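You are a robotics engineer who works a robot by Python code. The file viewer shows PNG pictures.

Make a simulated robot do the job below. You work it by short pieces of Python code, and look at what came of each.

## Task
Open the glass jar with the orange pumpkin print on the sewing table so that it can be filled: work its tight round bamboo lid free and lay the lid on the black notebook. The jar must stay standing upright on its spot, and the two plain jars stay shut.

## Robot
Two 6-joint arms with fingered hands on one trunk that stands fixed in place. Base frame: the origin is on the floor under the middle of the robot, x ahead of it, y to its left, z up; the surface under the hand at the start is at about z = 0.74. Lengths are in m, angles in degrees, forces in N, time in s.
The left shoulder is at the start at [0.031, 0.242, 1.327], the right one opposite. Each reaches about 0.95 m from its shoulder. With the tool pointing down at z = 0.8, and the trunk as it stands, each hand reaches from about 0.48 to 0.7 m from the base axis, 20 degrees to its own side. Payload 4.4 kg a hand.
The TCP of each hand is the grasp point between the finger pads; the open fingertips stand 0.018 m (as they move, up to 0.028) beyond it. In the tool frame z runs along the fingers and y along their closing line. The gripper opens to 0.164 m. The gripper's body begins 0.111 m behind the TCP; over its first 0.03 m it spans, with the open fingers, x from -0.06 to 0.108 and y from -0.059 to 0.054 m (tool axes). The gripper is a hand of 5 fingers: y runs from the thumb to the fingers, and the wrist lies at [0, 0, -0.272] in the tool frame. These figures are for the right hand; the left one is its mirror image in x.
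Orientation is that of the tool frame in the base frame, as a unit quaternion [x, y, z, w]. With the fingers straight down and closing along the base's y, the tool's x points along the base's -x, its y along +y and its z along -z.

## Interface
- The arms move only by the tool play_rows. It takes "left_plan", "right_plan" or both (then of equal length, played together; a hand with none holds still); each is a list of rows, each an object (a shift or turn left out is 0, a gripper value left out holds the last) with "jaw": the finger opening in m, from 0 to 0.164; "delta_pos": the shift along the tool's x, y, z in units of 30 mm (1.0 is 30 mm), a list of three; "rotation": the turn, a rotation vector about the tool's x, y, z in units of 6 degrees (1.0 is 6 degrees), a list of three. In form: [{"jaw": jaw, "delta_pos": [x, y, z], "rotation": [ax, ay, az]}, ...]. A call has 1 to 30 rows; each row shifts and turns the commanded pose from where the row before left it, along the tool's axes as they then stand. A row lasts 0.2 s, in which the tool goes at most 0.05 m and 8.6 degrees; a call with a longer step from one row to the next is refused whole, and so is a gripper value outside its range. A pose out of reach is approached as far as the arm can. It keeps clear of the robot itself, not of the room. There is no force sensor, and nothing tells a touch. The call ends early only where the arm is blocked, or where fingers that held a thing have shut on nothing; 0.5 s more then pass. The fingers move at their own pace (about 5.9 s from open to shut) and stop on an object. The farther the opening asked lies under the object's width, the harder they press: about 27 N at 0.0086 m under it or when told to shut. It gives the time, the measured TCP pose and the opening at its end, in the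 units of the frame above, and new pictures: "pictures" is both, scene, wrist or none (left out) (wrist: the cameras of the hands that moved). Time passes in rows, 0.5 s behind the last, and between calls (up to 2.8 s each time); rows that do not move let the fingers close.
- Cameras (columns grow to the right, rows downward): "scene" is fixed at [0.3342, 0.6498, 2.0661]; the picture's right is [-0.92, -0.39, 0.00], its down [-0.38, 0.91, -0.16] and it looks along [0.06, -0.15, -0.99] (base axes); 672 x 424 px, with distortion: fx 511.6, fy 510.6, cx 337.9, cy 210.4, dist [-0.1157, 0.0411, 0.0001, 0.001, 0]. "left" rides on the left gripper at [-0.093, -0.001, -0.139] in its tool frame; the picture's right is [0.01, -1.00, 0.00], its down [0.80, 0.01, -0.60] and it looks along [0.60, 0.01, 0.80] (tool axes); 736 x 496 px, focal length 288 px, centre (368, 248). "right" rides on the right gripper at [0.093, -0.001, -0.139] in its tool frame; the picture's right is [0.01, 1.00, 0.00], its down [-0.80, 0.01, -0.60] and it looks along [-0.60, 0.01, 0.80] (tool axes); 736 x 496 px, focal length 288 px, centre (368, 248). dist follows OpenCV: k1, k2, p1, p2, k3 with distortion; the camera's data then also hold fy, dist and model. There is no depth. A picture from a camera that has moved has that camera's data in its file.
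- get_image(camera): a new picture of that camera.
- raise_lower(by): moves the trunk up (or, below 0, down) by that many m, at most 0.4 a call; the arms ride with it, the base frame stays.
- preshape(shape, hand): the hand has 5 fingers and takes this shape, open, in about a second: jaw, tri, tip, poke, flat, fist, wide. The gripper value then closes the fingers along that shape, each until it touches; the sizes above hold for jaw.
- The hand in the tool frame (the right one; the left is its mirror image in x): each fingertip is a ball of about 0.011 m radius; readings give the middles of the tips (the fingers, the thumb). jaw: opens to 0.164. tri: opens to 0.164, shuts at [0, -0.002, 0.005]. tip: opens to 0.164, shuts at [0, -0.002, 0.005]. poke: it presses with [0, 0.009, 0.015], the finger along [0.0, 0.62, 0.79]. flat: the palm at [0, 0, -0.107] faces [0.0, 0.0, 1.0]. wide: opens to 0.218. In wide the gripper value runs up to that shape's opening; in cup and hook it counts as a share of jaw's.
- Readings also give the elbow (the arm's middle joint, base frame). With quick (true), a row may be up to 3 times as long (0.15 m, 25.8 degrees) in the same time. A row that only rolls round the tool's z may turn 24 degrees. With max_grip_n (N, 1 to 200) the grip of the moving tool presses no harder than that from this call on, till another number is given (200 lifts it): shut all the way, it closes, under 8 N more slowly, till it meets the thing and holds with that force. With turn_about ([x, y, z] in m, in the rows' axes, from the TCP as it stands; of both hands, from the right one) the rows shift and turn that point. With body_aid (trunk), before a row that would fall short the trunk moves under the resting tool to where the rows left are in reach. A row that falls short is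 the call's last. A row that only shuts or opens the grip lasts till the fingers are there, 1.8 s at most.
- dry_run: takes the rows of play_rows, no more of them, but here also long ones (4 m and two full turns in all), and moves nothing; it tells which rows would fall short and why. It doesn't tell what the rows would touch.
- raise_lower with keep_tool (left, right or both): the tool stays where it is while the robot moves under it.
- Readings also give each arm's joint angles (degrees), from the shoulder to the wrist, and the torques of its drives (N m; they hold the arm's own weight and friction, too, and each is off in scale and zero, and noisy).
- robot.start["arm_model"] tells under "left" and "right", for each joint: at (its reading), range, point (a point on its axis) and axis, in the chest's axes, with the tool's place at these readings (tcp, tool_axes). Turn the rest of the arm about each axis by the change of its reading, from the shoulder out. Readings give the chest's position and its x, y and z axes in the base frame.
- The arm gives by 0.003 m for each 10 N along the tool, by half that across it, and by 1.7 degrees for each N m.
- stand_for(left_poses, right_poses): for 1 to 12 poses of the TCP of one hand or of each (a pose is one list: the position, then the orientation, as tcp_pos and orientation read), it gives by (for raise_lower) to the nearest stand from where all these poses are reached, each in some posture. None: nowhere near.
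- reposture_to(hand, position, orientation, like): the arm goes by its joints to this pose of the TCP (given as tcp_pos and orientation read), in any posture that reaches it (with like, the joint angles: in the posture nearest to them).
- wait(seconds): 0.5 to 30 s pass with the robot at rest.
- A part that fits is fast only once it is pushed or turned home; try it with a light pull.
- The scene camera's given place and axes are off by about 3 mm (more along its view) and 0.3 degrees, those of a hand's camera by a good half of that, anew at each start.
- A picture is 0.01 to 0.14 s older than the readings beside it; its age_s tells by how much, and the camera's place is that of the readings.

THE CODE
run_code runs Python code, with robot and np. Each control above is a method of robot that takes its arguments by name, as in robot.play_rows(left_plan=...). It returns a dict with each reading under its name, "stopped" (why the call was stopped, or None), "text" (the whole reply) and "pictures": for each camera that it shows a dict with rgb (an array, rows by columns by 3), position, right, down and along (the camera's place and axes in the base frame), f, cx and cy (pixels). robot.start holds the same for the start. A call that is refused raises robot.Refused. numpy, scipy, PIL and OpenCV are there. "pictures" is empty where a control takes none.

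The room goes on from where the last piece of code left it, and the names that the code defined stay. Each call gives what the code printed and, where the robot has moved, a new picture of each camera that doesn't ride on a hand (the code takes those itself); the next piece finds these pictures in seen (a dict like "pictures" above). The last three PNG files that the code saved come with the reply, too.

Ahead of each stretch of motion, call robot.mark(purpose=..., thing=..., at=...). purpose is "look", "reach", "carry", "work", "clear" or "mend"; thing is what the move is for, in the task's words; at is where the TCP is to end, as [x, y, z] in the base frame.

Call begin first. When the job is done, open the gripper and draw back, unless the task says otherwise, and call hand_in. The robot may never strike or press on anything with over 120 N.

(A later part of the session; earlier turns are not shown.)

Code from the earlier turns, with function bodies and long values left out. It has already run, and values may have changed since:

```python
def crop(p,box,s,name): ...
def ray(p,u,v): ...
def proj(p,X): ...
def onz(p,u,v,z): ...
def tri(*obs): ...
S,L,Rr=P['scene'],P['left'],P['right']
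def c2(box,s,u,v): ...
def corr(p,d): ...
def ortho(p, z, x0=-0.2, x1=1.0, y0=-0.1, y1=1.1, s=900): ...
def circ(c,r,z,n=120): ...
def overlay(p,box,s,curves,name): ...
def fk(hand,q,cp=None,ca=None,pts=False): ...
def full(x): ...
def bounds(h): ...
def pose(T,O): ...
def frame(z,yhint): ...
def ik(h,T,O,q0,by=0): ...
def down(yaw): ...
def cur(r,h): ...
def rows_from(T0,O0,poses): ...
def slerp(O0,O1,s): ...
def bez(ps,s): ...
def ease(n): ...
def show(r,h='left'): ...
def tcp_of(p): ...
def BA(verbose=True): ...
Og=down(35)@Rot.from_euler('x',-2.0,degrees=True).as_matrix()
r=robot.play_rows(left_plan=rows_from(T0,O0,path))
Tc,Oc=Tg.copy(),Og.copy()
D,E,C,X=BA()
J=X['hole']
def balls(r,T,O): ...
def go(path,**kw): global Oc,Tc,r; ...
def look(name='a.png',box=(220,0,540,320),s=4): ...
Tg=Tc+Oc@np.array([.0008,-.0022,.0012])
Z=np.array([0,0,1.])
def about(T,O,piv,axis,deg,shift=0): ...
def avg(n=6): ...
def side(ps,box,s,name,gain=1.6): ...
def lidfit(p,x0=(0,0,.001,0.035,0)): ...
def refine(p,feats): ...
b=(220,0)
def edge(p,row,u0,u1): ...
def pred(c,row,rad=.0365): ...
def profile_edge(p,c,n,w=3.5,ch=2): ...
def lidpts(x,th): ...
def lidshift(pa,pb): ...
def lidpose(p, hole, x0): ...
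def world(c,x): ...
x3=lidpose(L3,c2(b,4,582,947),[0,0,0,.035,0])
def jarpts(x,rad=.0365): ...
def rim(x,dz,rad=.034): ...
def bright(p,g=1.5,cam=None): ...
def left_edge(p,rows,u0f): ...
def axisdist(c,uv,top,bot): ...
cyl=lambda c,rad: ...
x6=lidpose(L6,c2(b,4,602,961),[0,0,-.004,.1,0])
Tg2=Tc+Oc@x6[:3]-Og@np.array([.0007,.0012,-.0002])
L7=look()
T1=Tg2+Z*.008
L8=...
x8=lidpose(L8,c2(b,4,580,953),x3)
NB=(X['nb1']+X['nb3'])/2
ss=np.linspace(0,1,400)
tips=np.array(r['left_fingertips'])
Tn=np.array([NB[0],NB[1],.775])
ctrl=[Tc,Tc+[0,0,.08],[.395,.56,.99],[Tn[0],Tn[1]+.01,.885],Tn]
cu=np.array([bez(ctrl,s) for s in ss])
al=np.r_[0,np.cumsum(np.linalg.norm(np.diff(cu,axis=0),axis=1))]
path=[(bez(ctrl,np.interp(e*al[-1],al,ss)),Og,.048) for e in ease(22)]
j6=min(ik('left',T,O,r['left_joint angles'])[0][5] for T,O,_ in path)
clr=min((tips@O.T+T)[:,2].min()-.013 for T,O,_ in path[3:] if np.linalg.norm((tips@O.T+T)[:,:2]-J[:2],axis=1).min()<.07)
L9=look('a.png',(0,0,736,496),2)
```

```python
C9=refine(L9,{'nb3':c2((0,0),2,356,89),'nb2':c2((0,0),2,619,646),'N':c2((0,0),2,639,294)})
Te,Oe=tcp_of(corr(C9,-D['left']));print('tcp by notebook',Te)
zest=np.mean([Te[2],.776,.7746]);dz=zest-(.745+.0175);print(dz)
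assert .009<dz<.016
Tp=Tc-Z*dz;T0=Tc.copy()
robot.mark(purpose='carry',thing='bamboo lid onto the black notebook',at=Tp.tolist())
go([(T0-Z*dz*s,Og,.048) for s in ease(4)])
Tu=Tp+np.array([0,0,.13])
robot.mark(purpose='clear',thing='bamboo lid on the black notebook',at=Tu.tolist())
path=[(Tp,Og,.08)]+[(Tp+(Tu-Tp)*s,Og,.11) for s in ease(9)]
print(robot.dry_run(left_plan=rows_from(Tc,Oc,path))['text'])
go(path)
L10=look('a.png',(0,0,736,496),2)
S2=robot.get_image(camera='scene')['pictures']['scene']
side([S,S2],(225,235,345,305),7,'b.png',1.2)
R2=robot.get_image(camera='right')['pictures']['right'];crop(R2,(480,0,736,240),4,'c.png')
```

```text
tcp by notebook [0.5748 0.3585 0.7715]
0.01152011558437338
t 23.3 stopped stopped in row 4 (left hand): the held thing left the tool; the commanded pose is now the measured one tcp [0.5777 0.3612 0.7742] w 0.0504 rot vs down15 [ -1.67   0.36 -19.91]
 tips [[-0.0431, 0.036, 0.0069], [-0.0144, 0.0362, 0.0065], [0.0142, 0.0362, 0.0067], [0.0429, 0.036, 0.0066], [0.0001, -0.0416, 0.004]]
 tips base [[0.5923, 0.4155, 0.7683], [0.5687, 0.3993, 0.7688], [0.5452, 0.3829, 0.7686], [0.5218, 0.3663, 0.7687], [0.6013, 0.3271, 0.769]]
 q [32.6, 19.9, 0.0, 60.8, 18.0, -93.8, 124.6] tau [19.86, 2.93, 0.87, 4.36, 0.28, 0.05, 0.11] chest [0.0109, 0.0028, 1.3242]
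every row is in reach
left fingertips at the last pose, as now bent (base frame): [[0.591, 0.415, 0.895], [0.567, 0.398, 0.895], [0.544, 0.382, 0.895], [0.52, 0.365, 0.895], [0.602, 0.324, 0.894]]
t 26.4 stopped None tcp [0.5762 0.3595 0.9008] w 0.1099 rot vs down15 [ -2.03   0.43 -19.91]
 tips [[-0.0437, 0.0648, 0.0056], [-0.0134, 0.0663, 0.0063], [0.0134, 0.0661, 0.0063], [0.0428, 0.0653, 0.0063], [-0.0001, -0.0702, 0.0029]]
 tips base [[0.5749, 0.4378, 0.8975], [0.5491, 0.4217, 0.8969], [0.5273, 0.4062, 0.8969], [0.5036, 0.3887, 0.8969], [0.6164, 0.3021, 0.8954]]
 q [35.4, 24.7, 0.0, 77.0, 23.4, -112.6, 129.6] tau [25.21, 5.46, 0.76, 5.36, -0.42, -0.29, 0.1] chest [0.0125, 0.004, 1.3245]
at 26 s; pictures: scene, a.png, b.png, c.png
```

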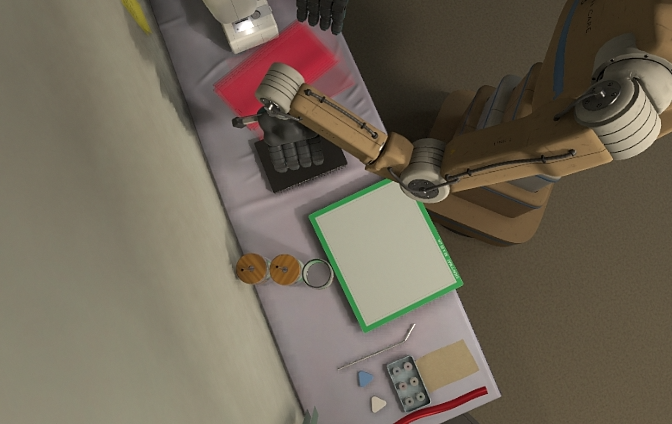

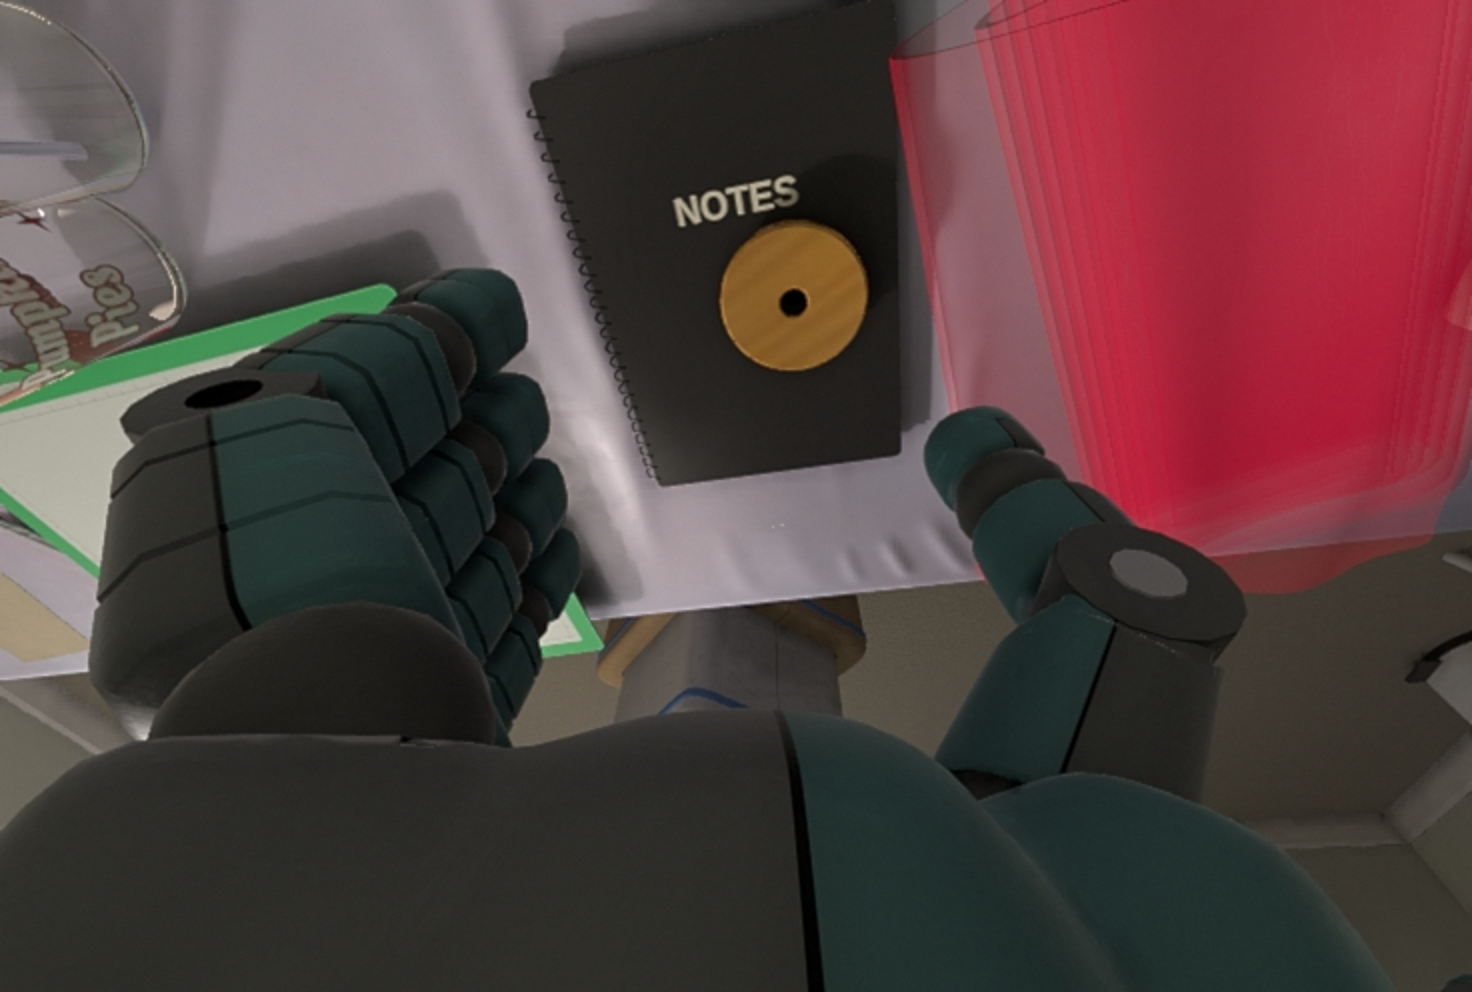

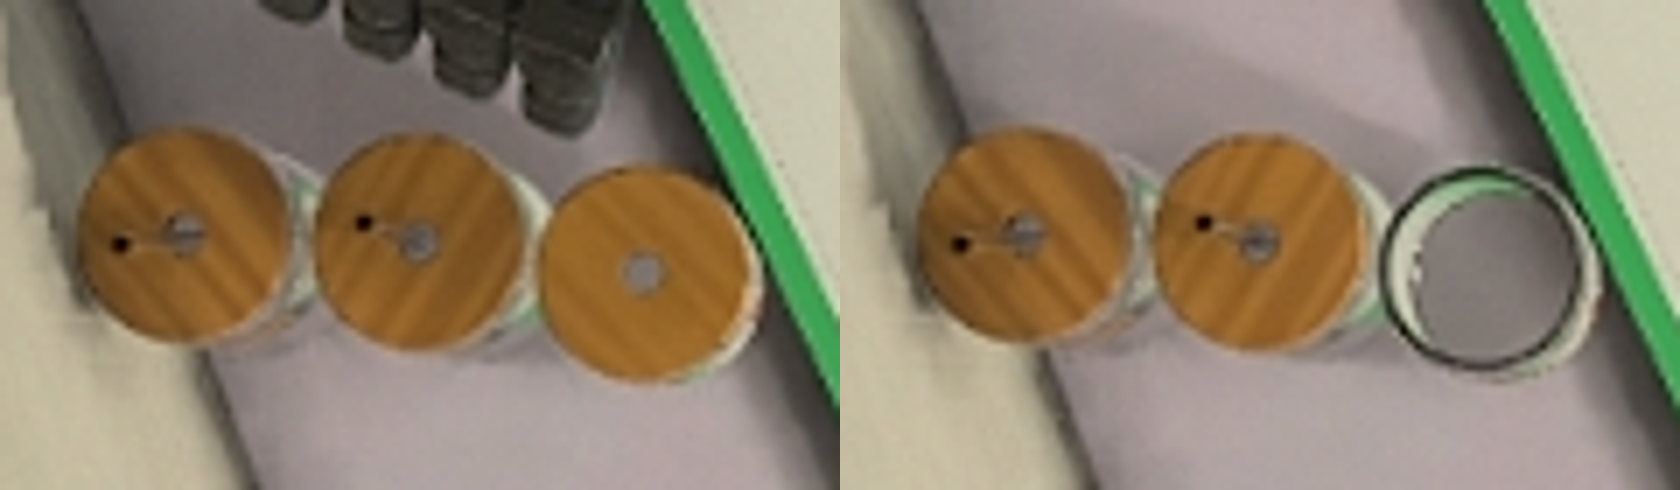

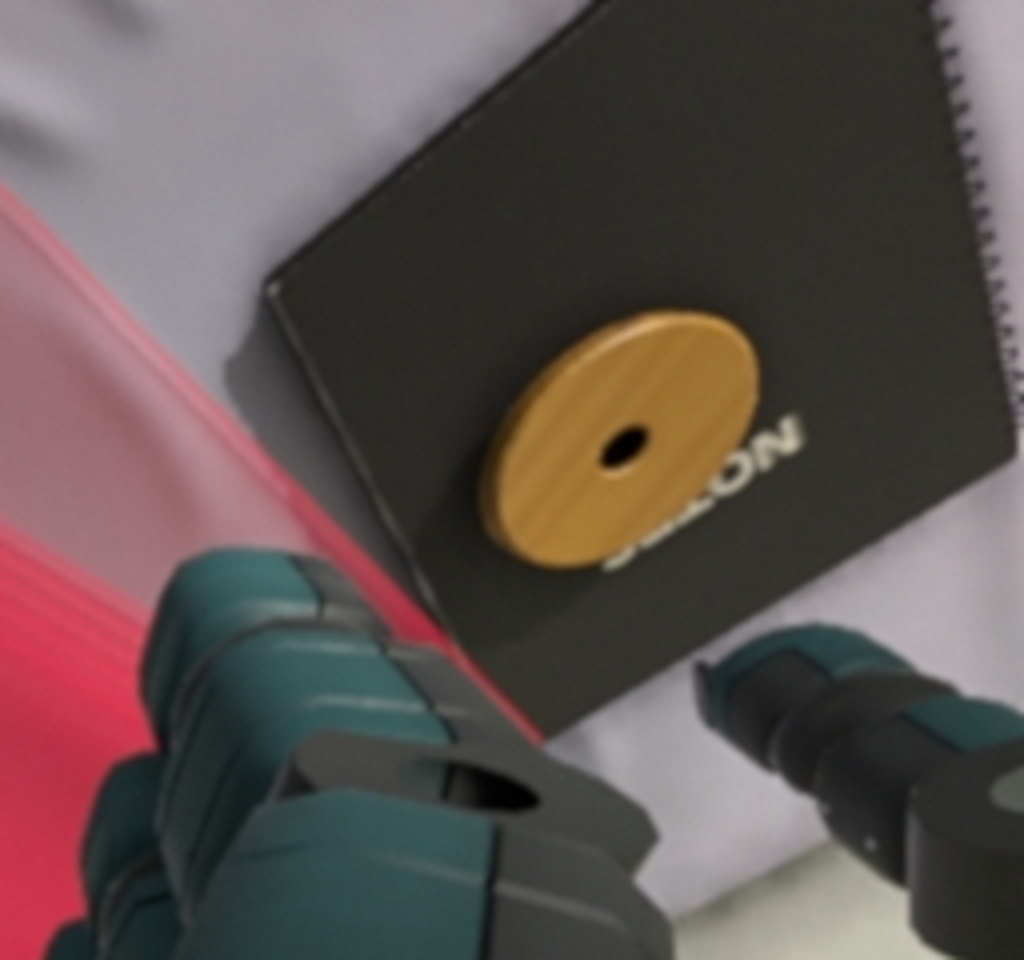

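```python
C10=refine(L10,{'nb3':c2((0,0),2,529,83),'nb2':c2((0,0),2,660,487),'nb1':c2((0,0),2,901,456),'N':c2((0,0),2,688,212)})
R2c=corr(R2,D['right'])
H,e=tri((C10,*c2((0,0),2,793,303)),(R2c,*c2((480,0),4,624,448)));print(H,e)
for a,c in [('nb1','nb2'),('nb2','nb3')]:
    u=(X[c]-X[a])[:2];Ln=np.linalg.norm(u);print(a,c,'length',Ln.round(3),'lid centre at',((H-X[a])[:2]@u/Ln).round(3))
overlay(C10,(330,80,470,210),7,[circ(H,.034,H[2])],'a.png')
overlay(R2c,(570,50,710,170),7,[circ(H,.034,H[2])],'b.png')
side([S,S2],(130,0,530,424),2,'c.png',1.1)
```

```text
[0.5926 0.3433 0.7603] [0.0014, 0.0014]
nb1 nb2 length 0.148 lid centre at 0.052
nb2 nb3 length 0.208 lid centre at 0.105
at 26 s; pictures: a.png, b.png, c.png
```

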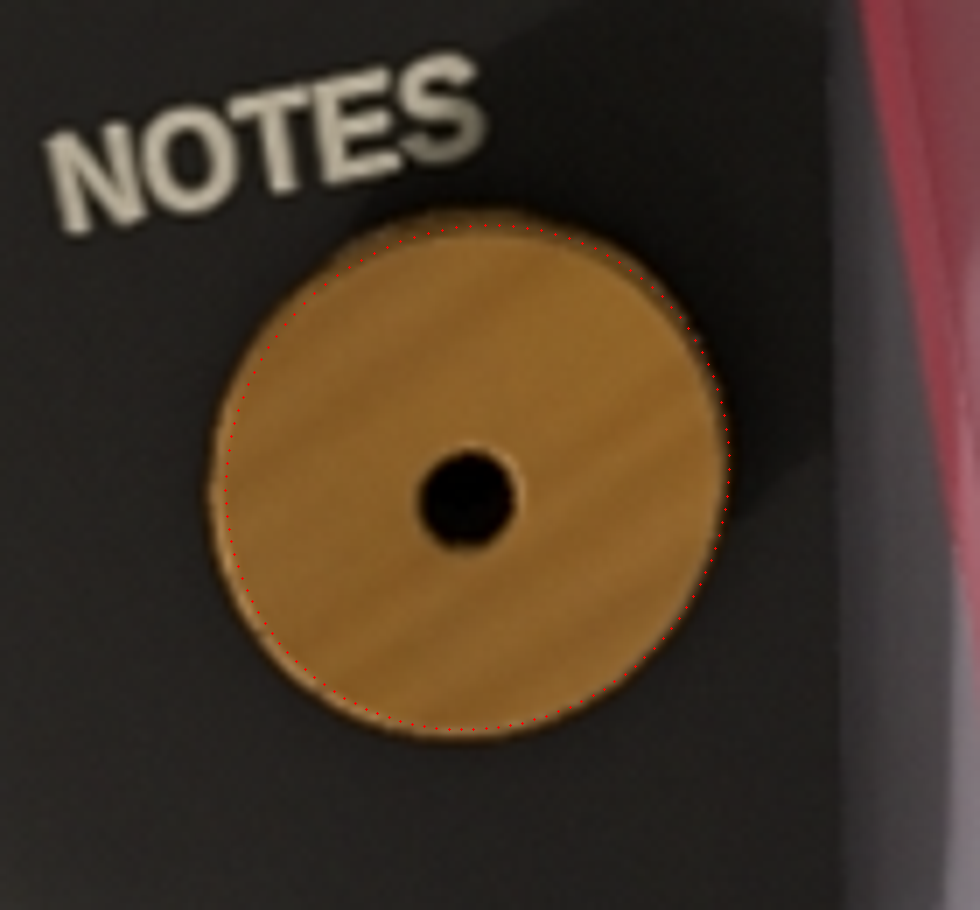

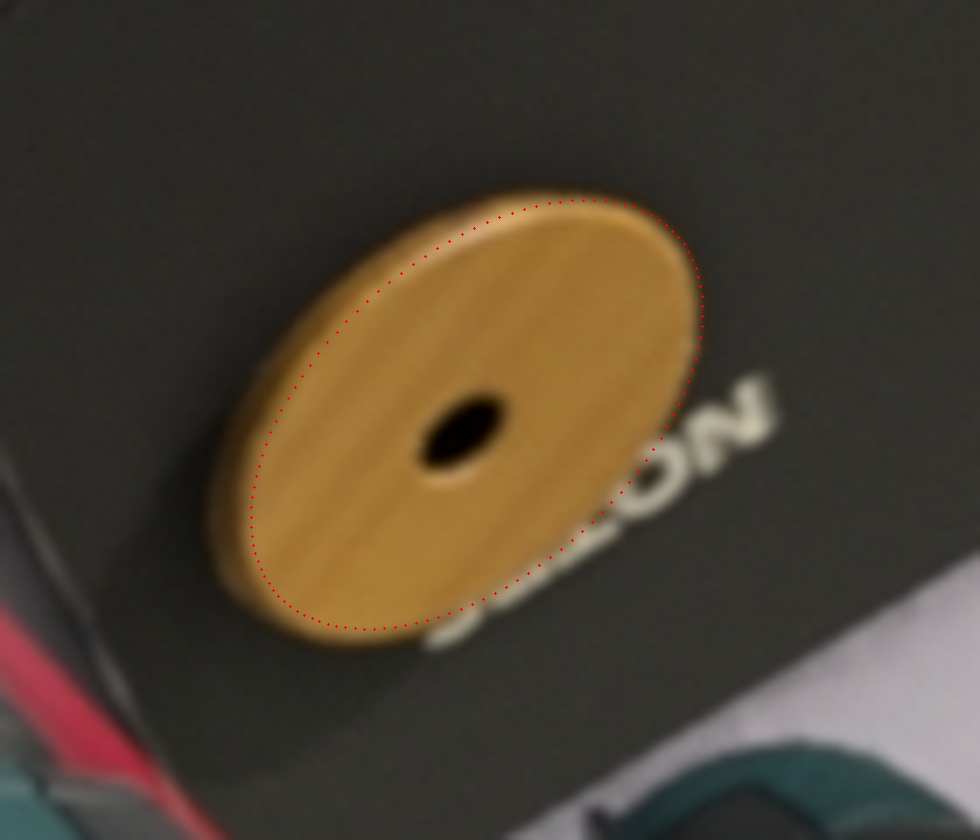

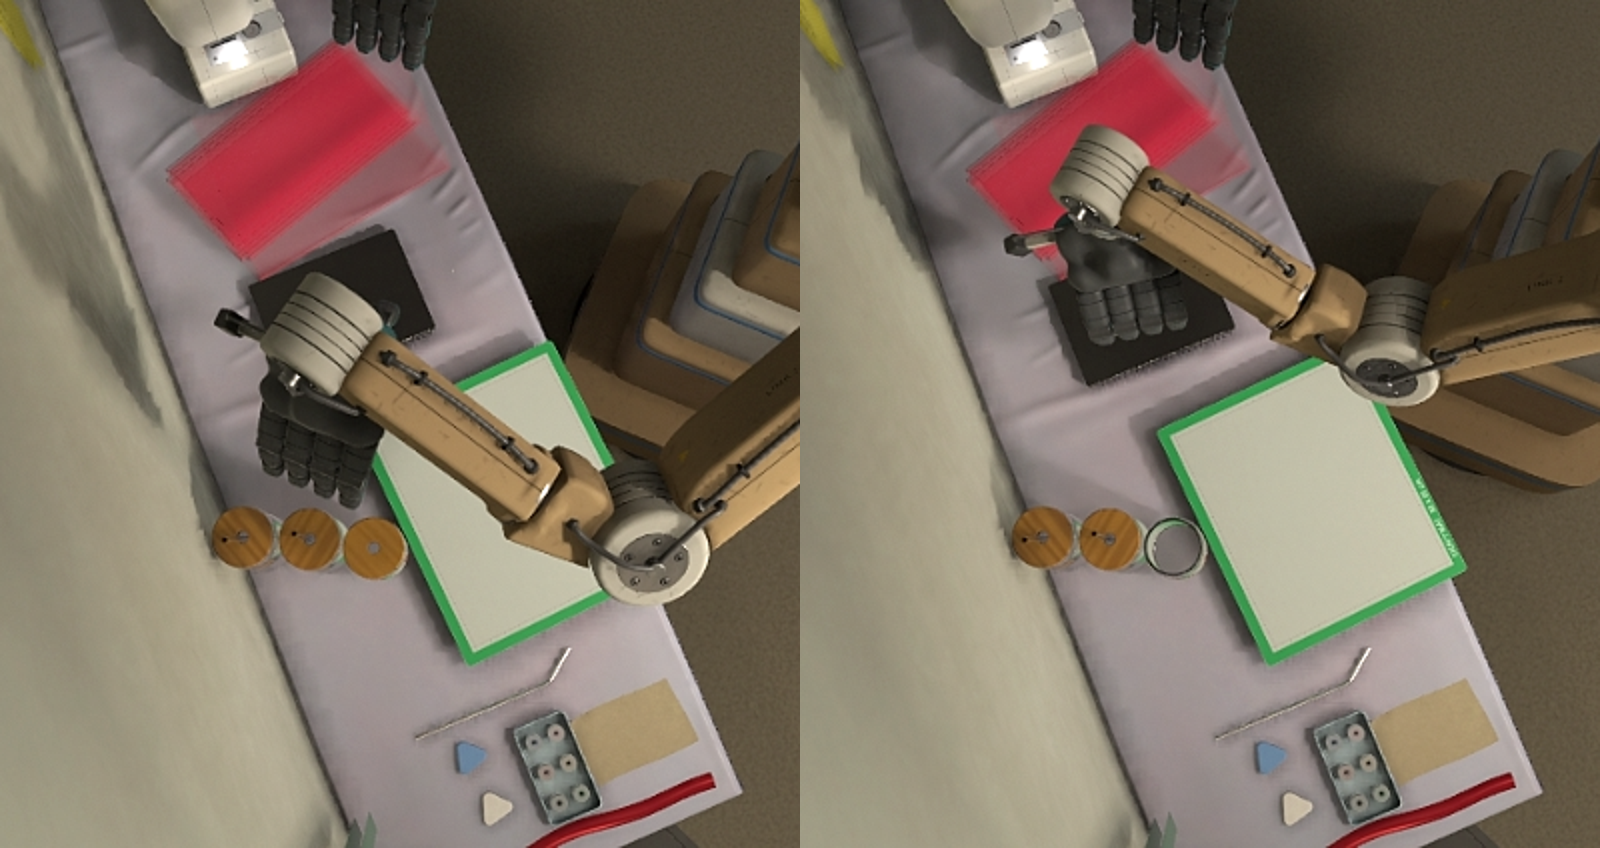

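Request:
hand_in()

```text
Handed in.
```

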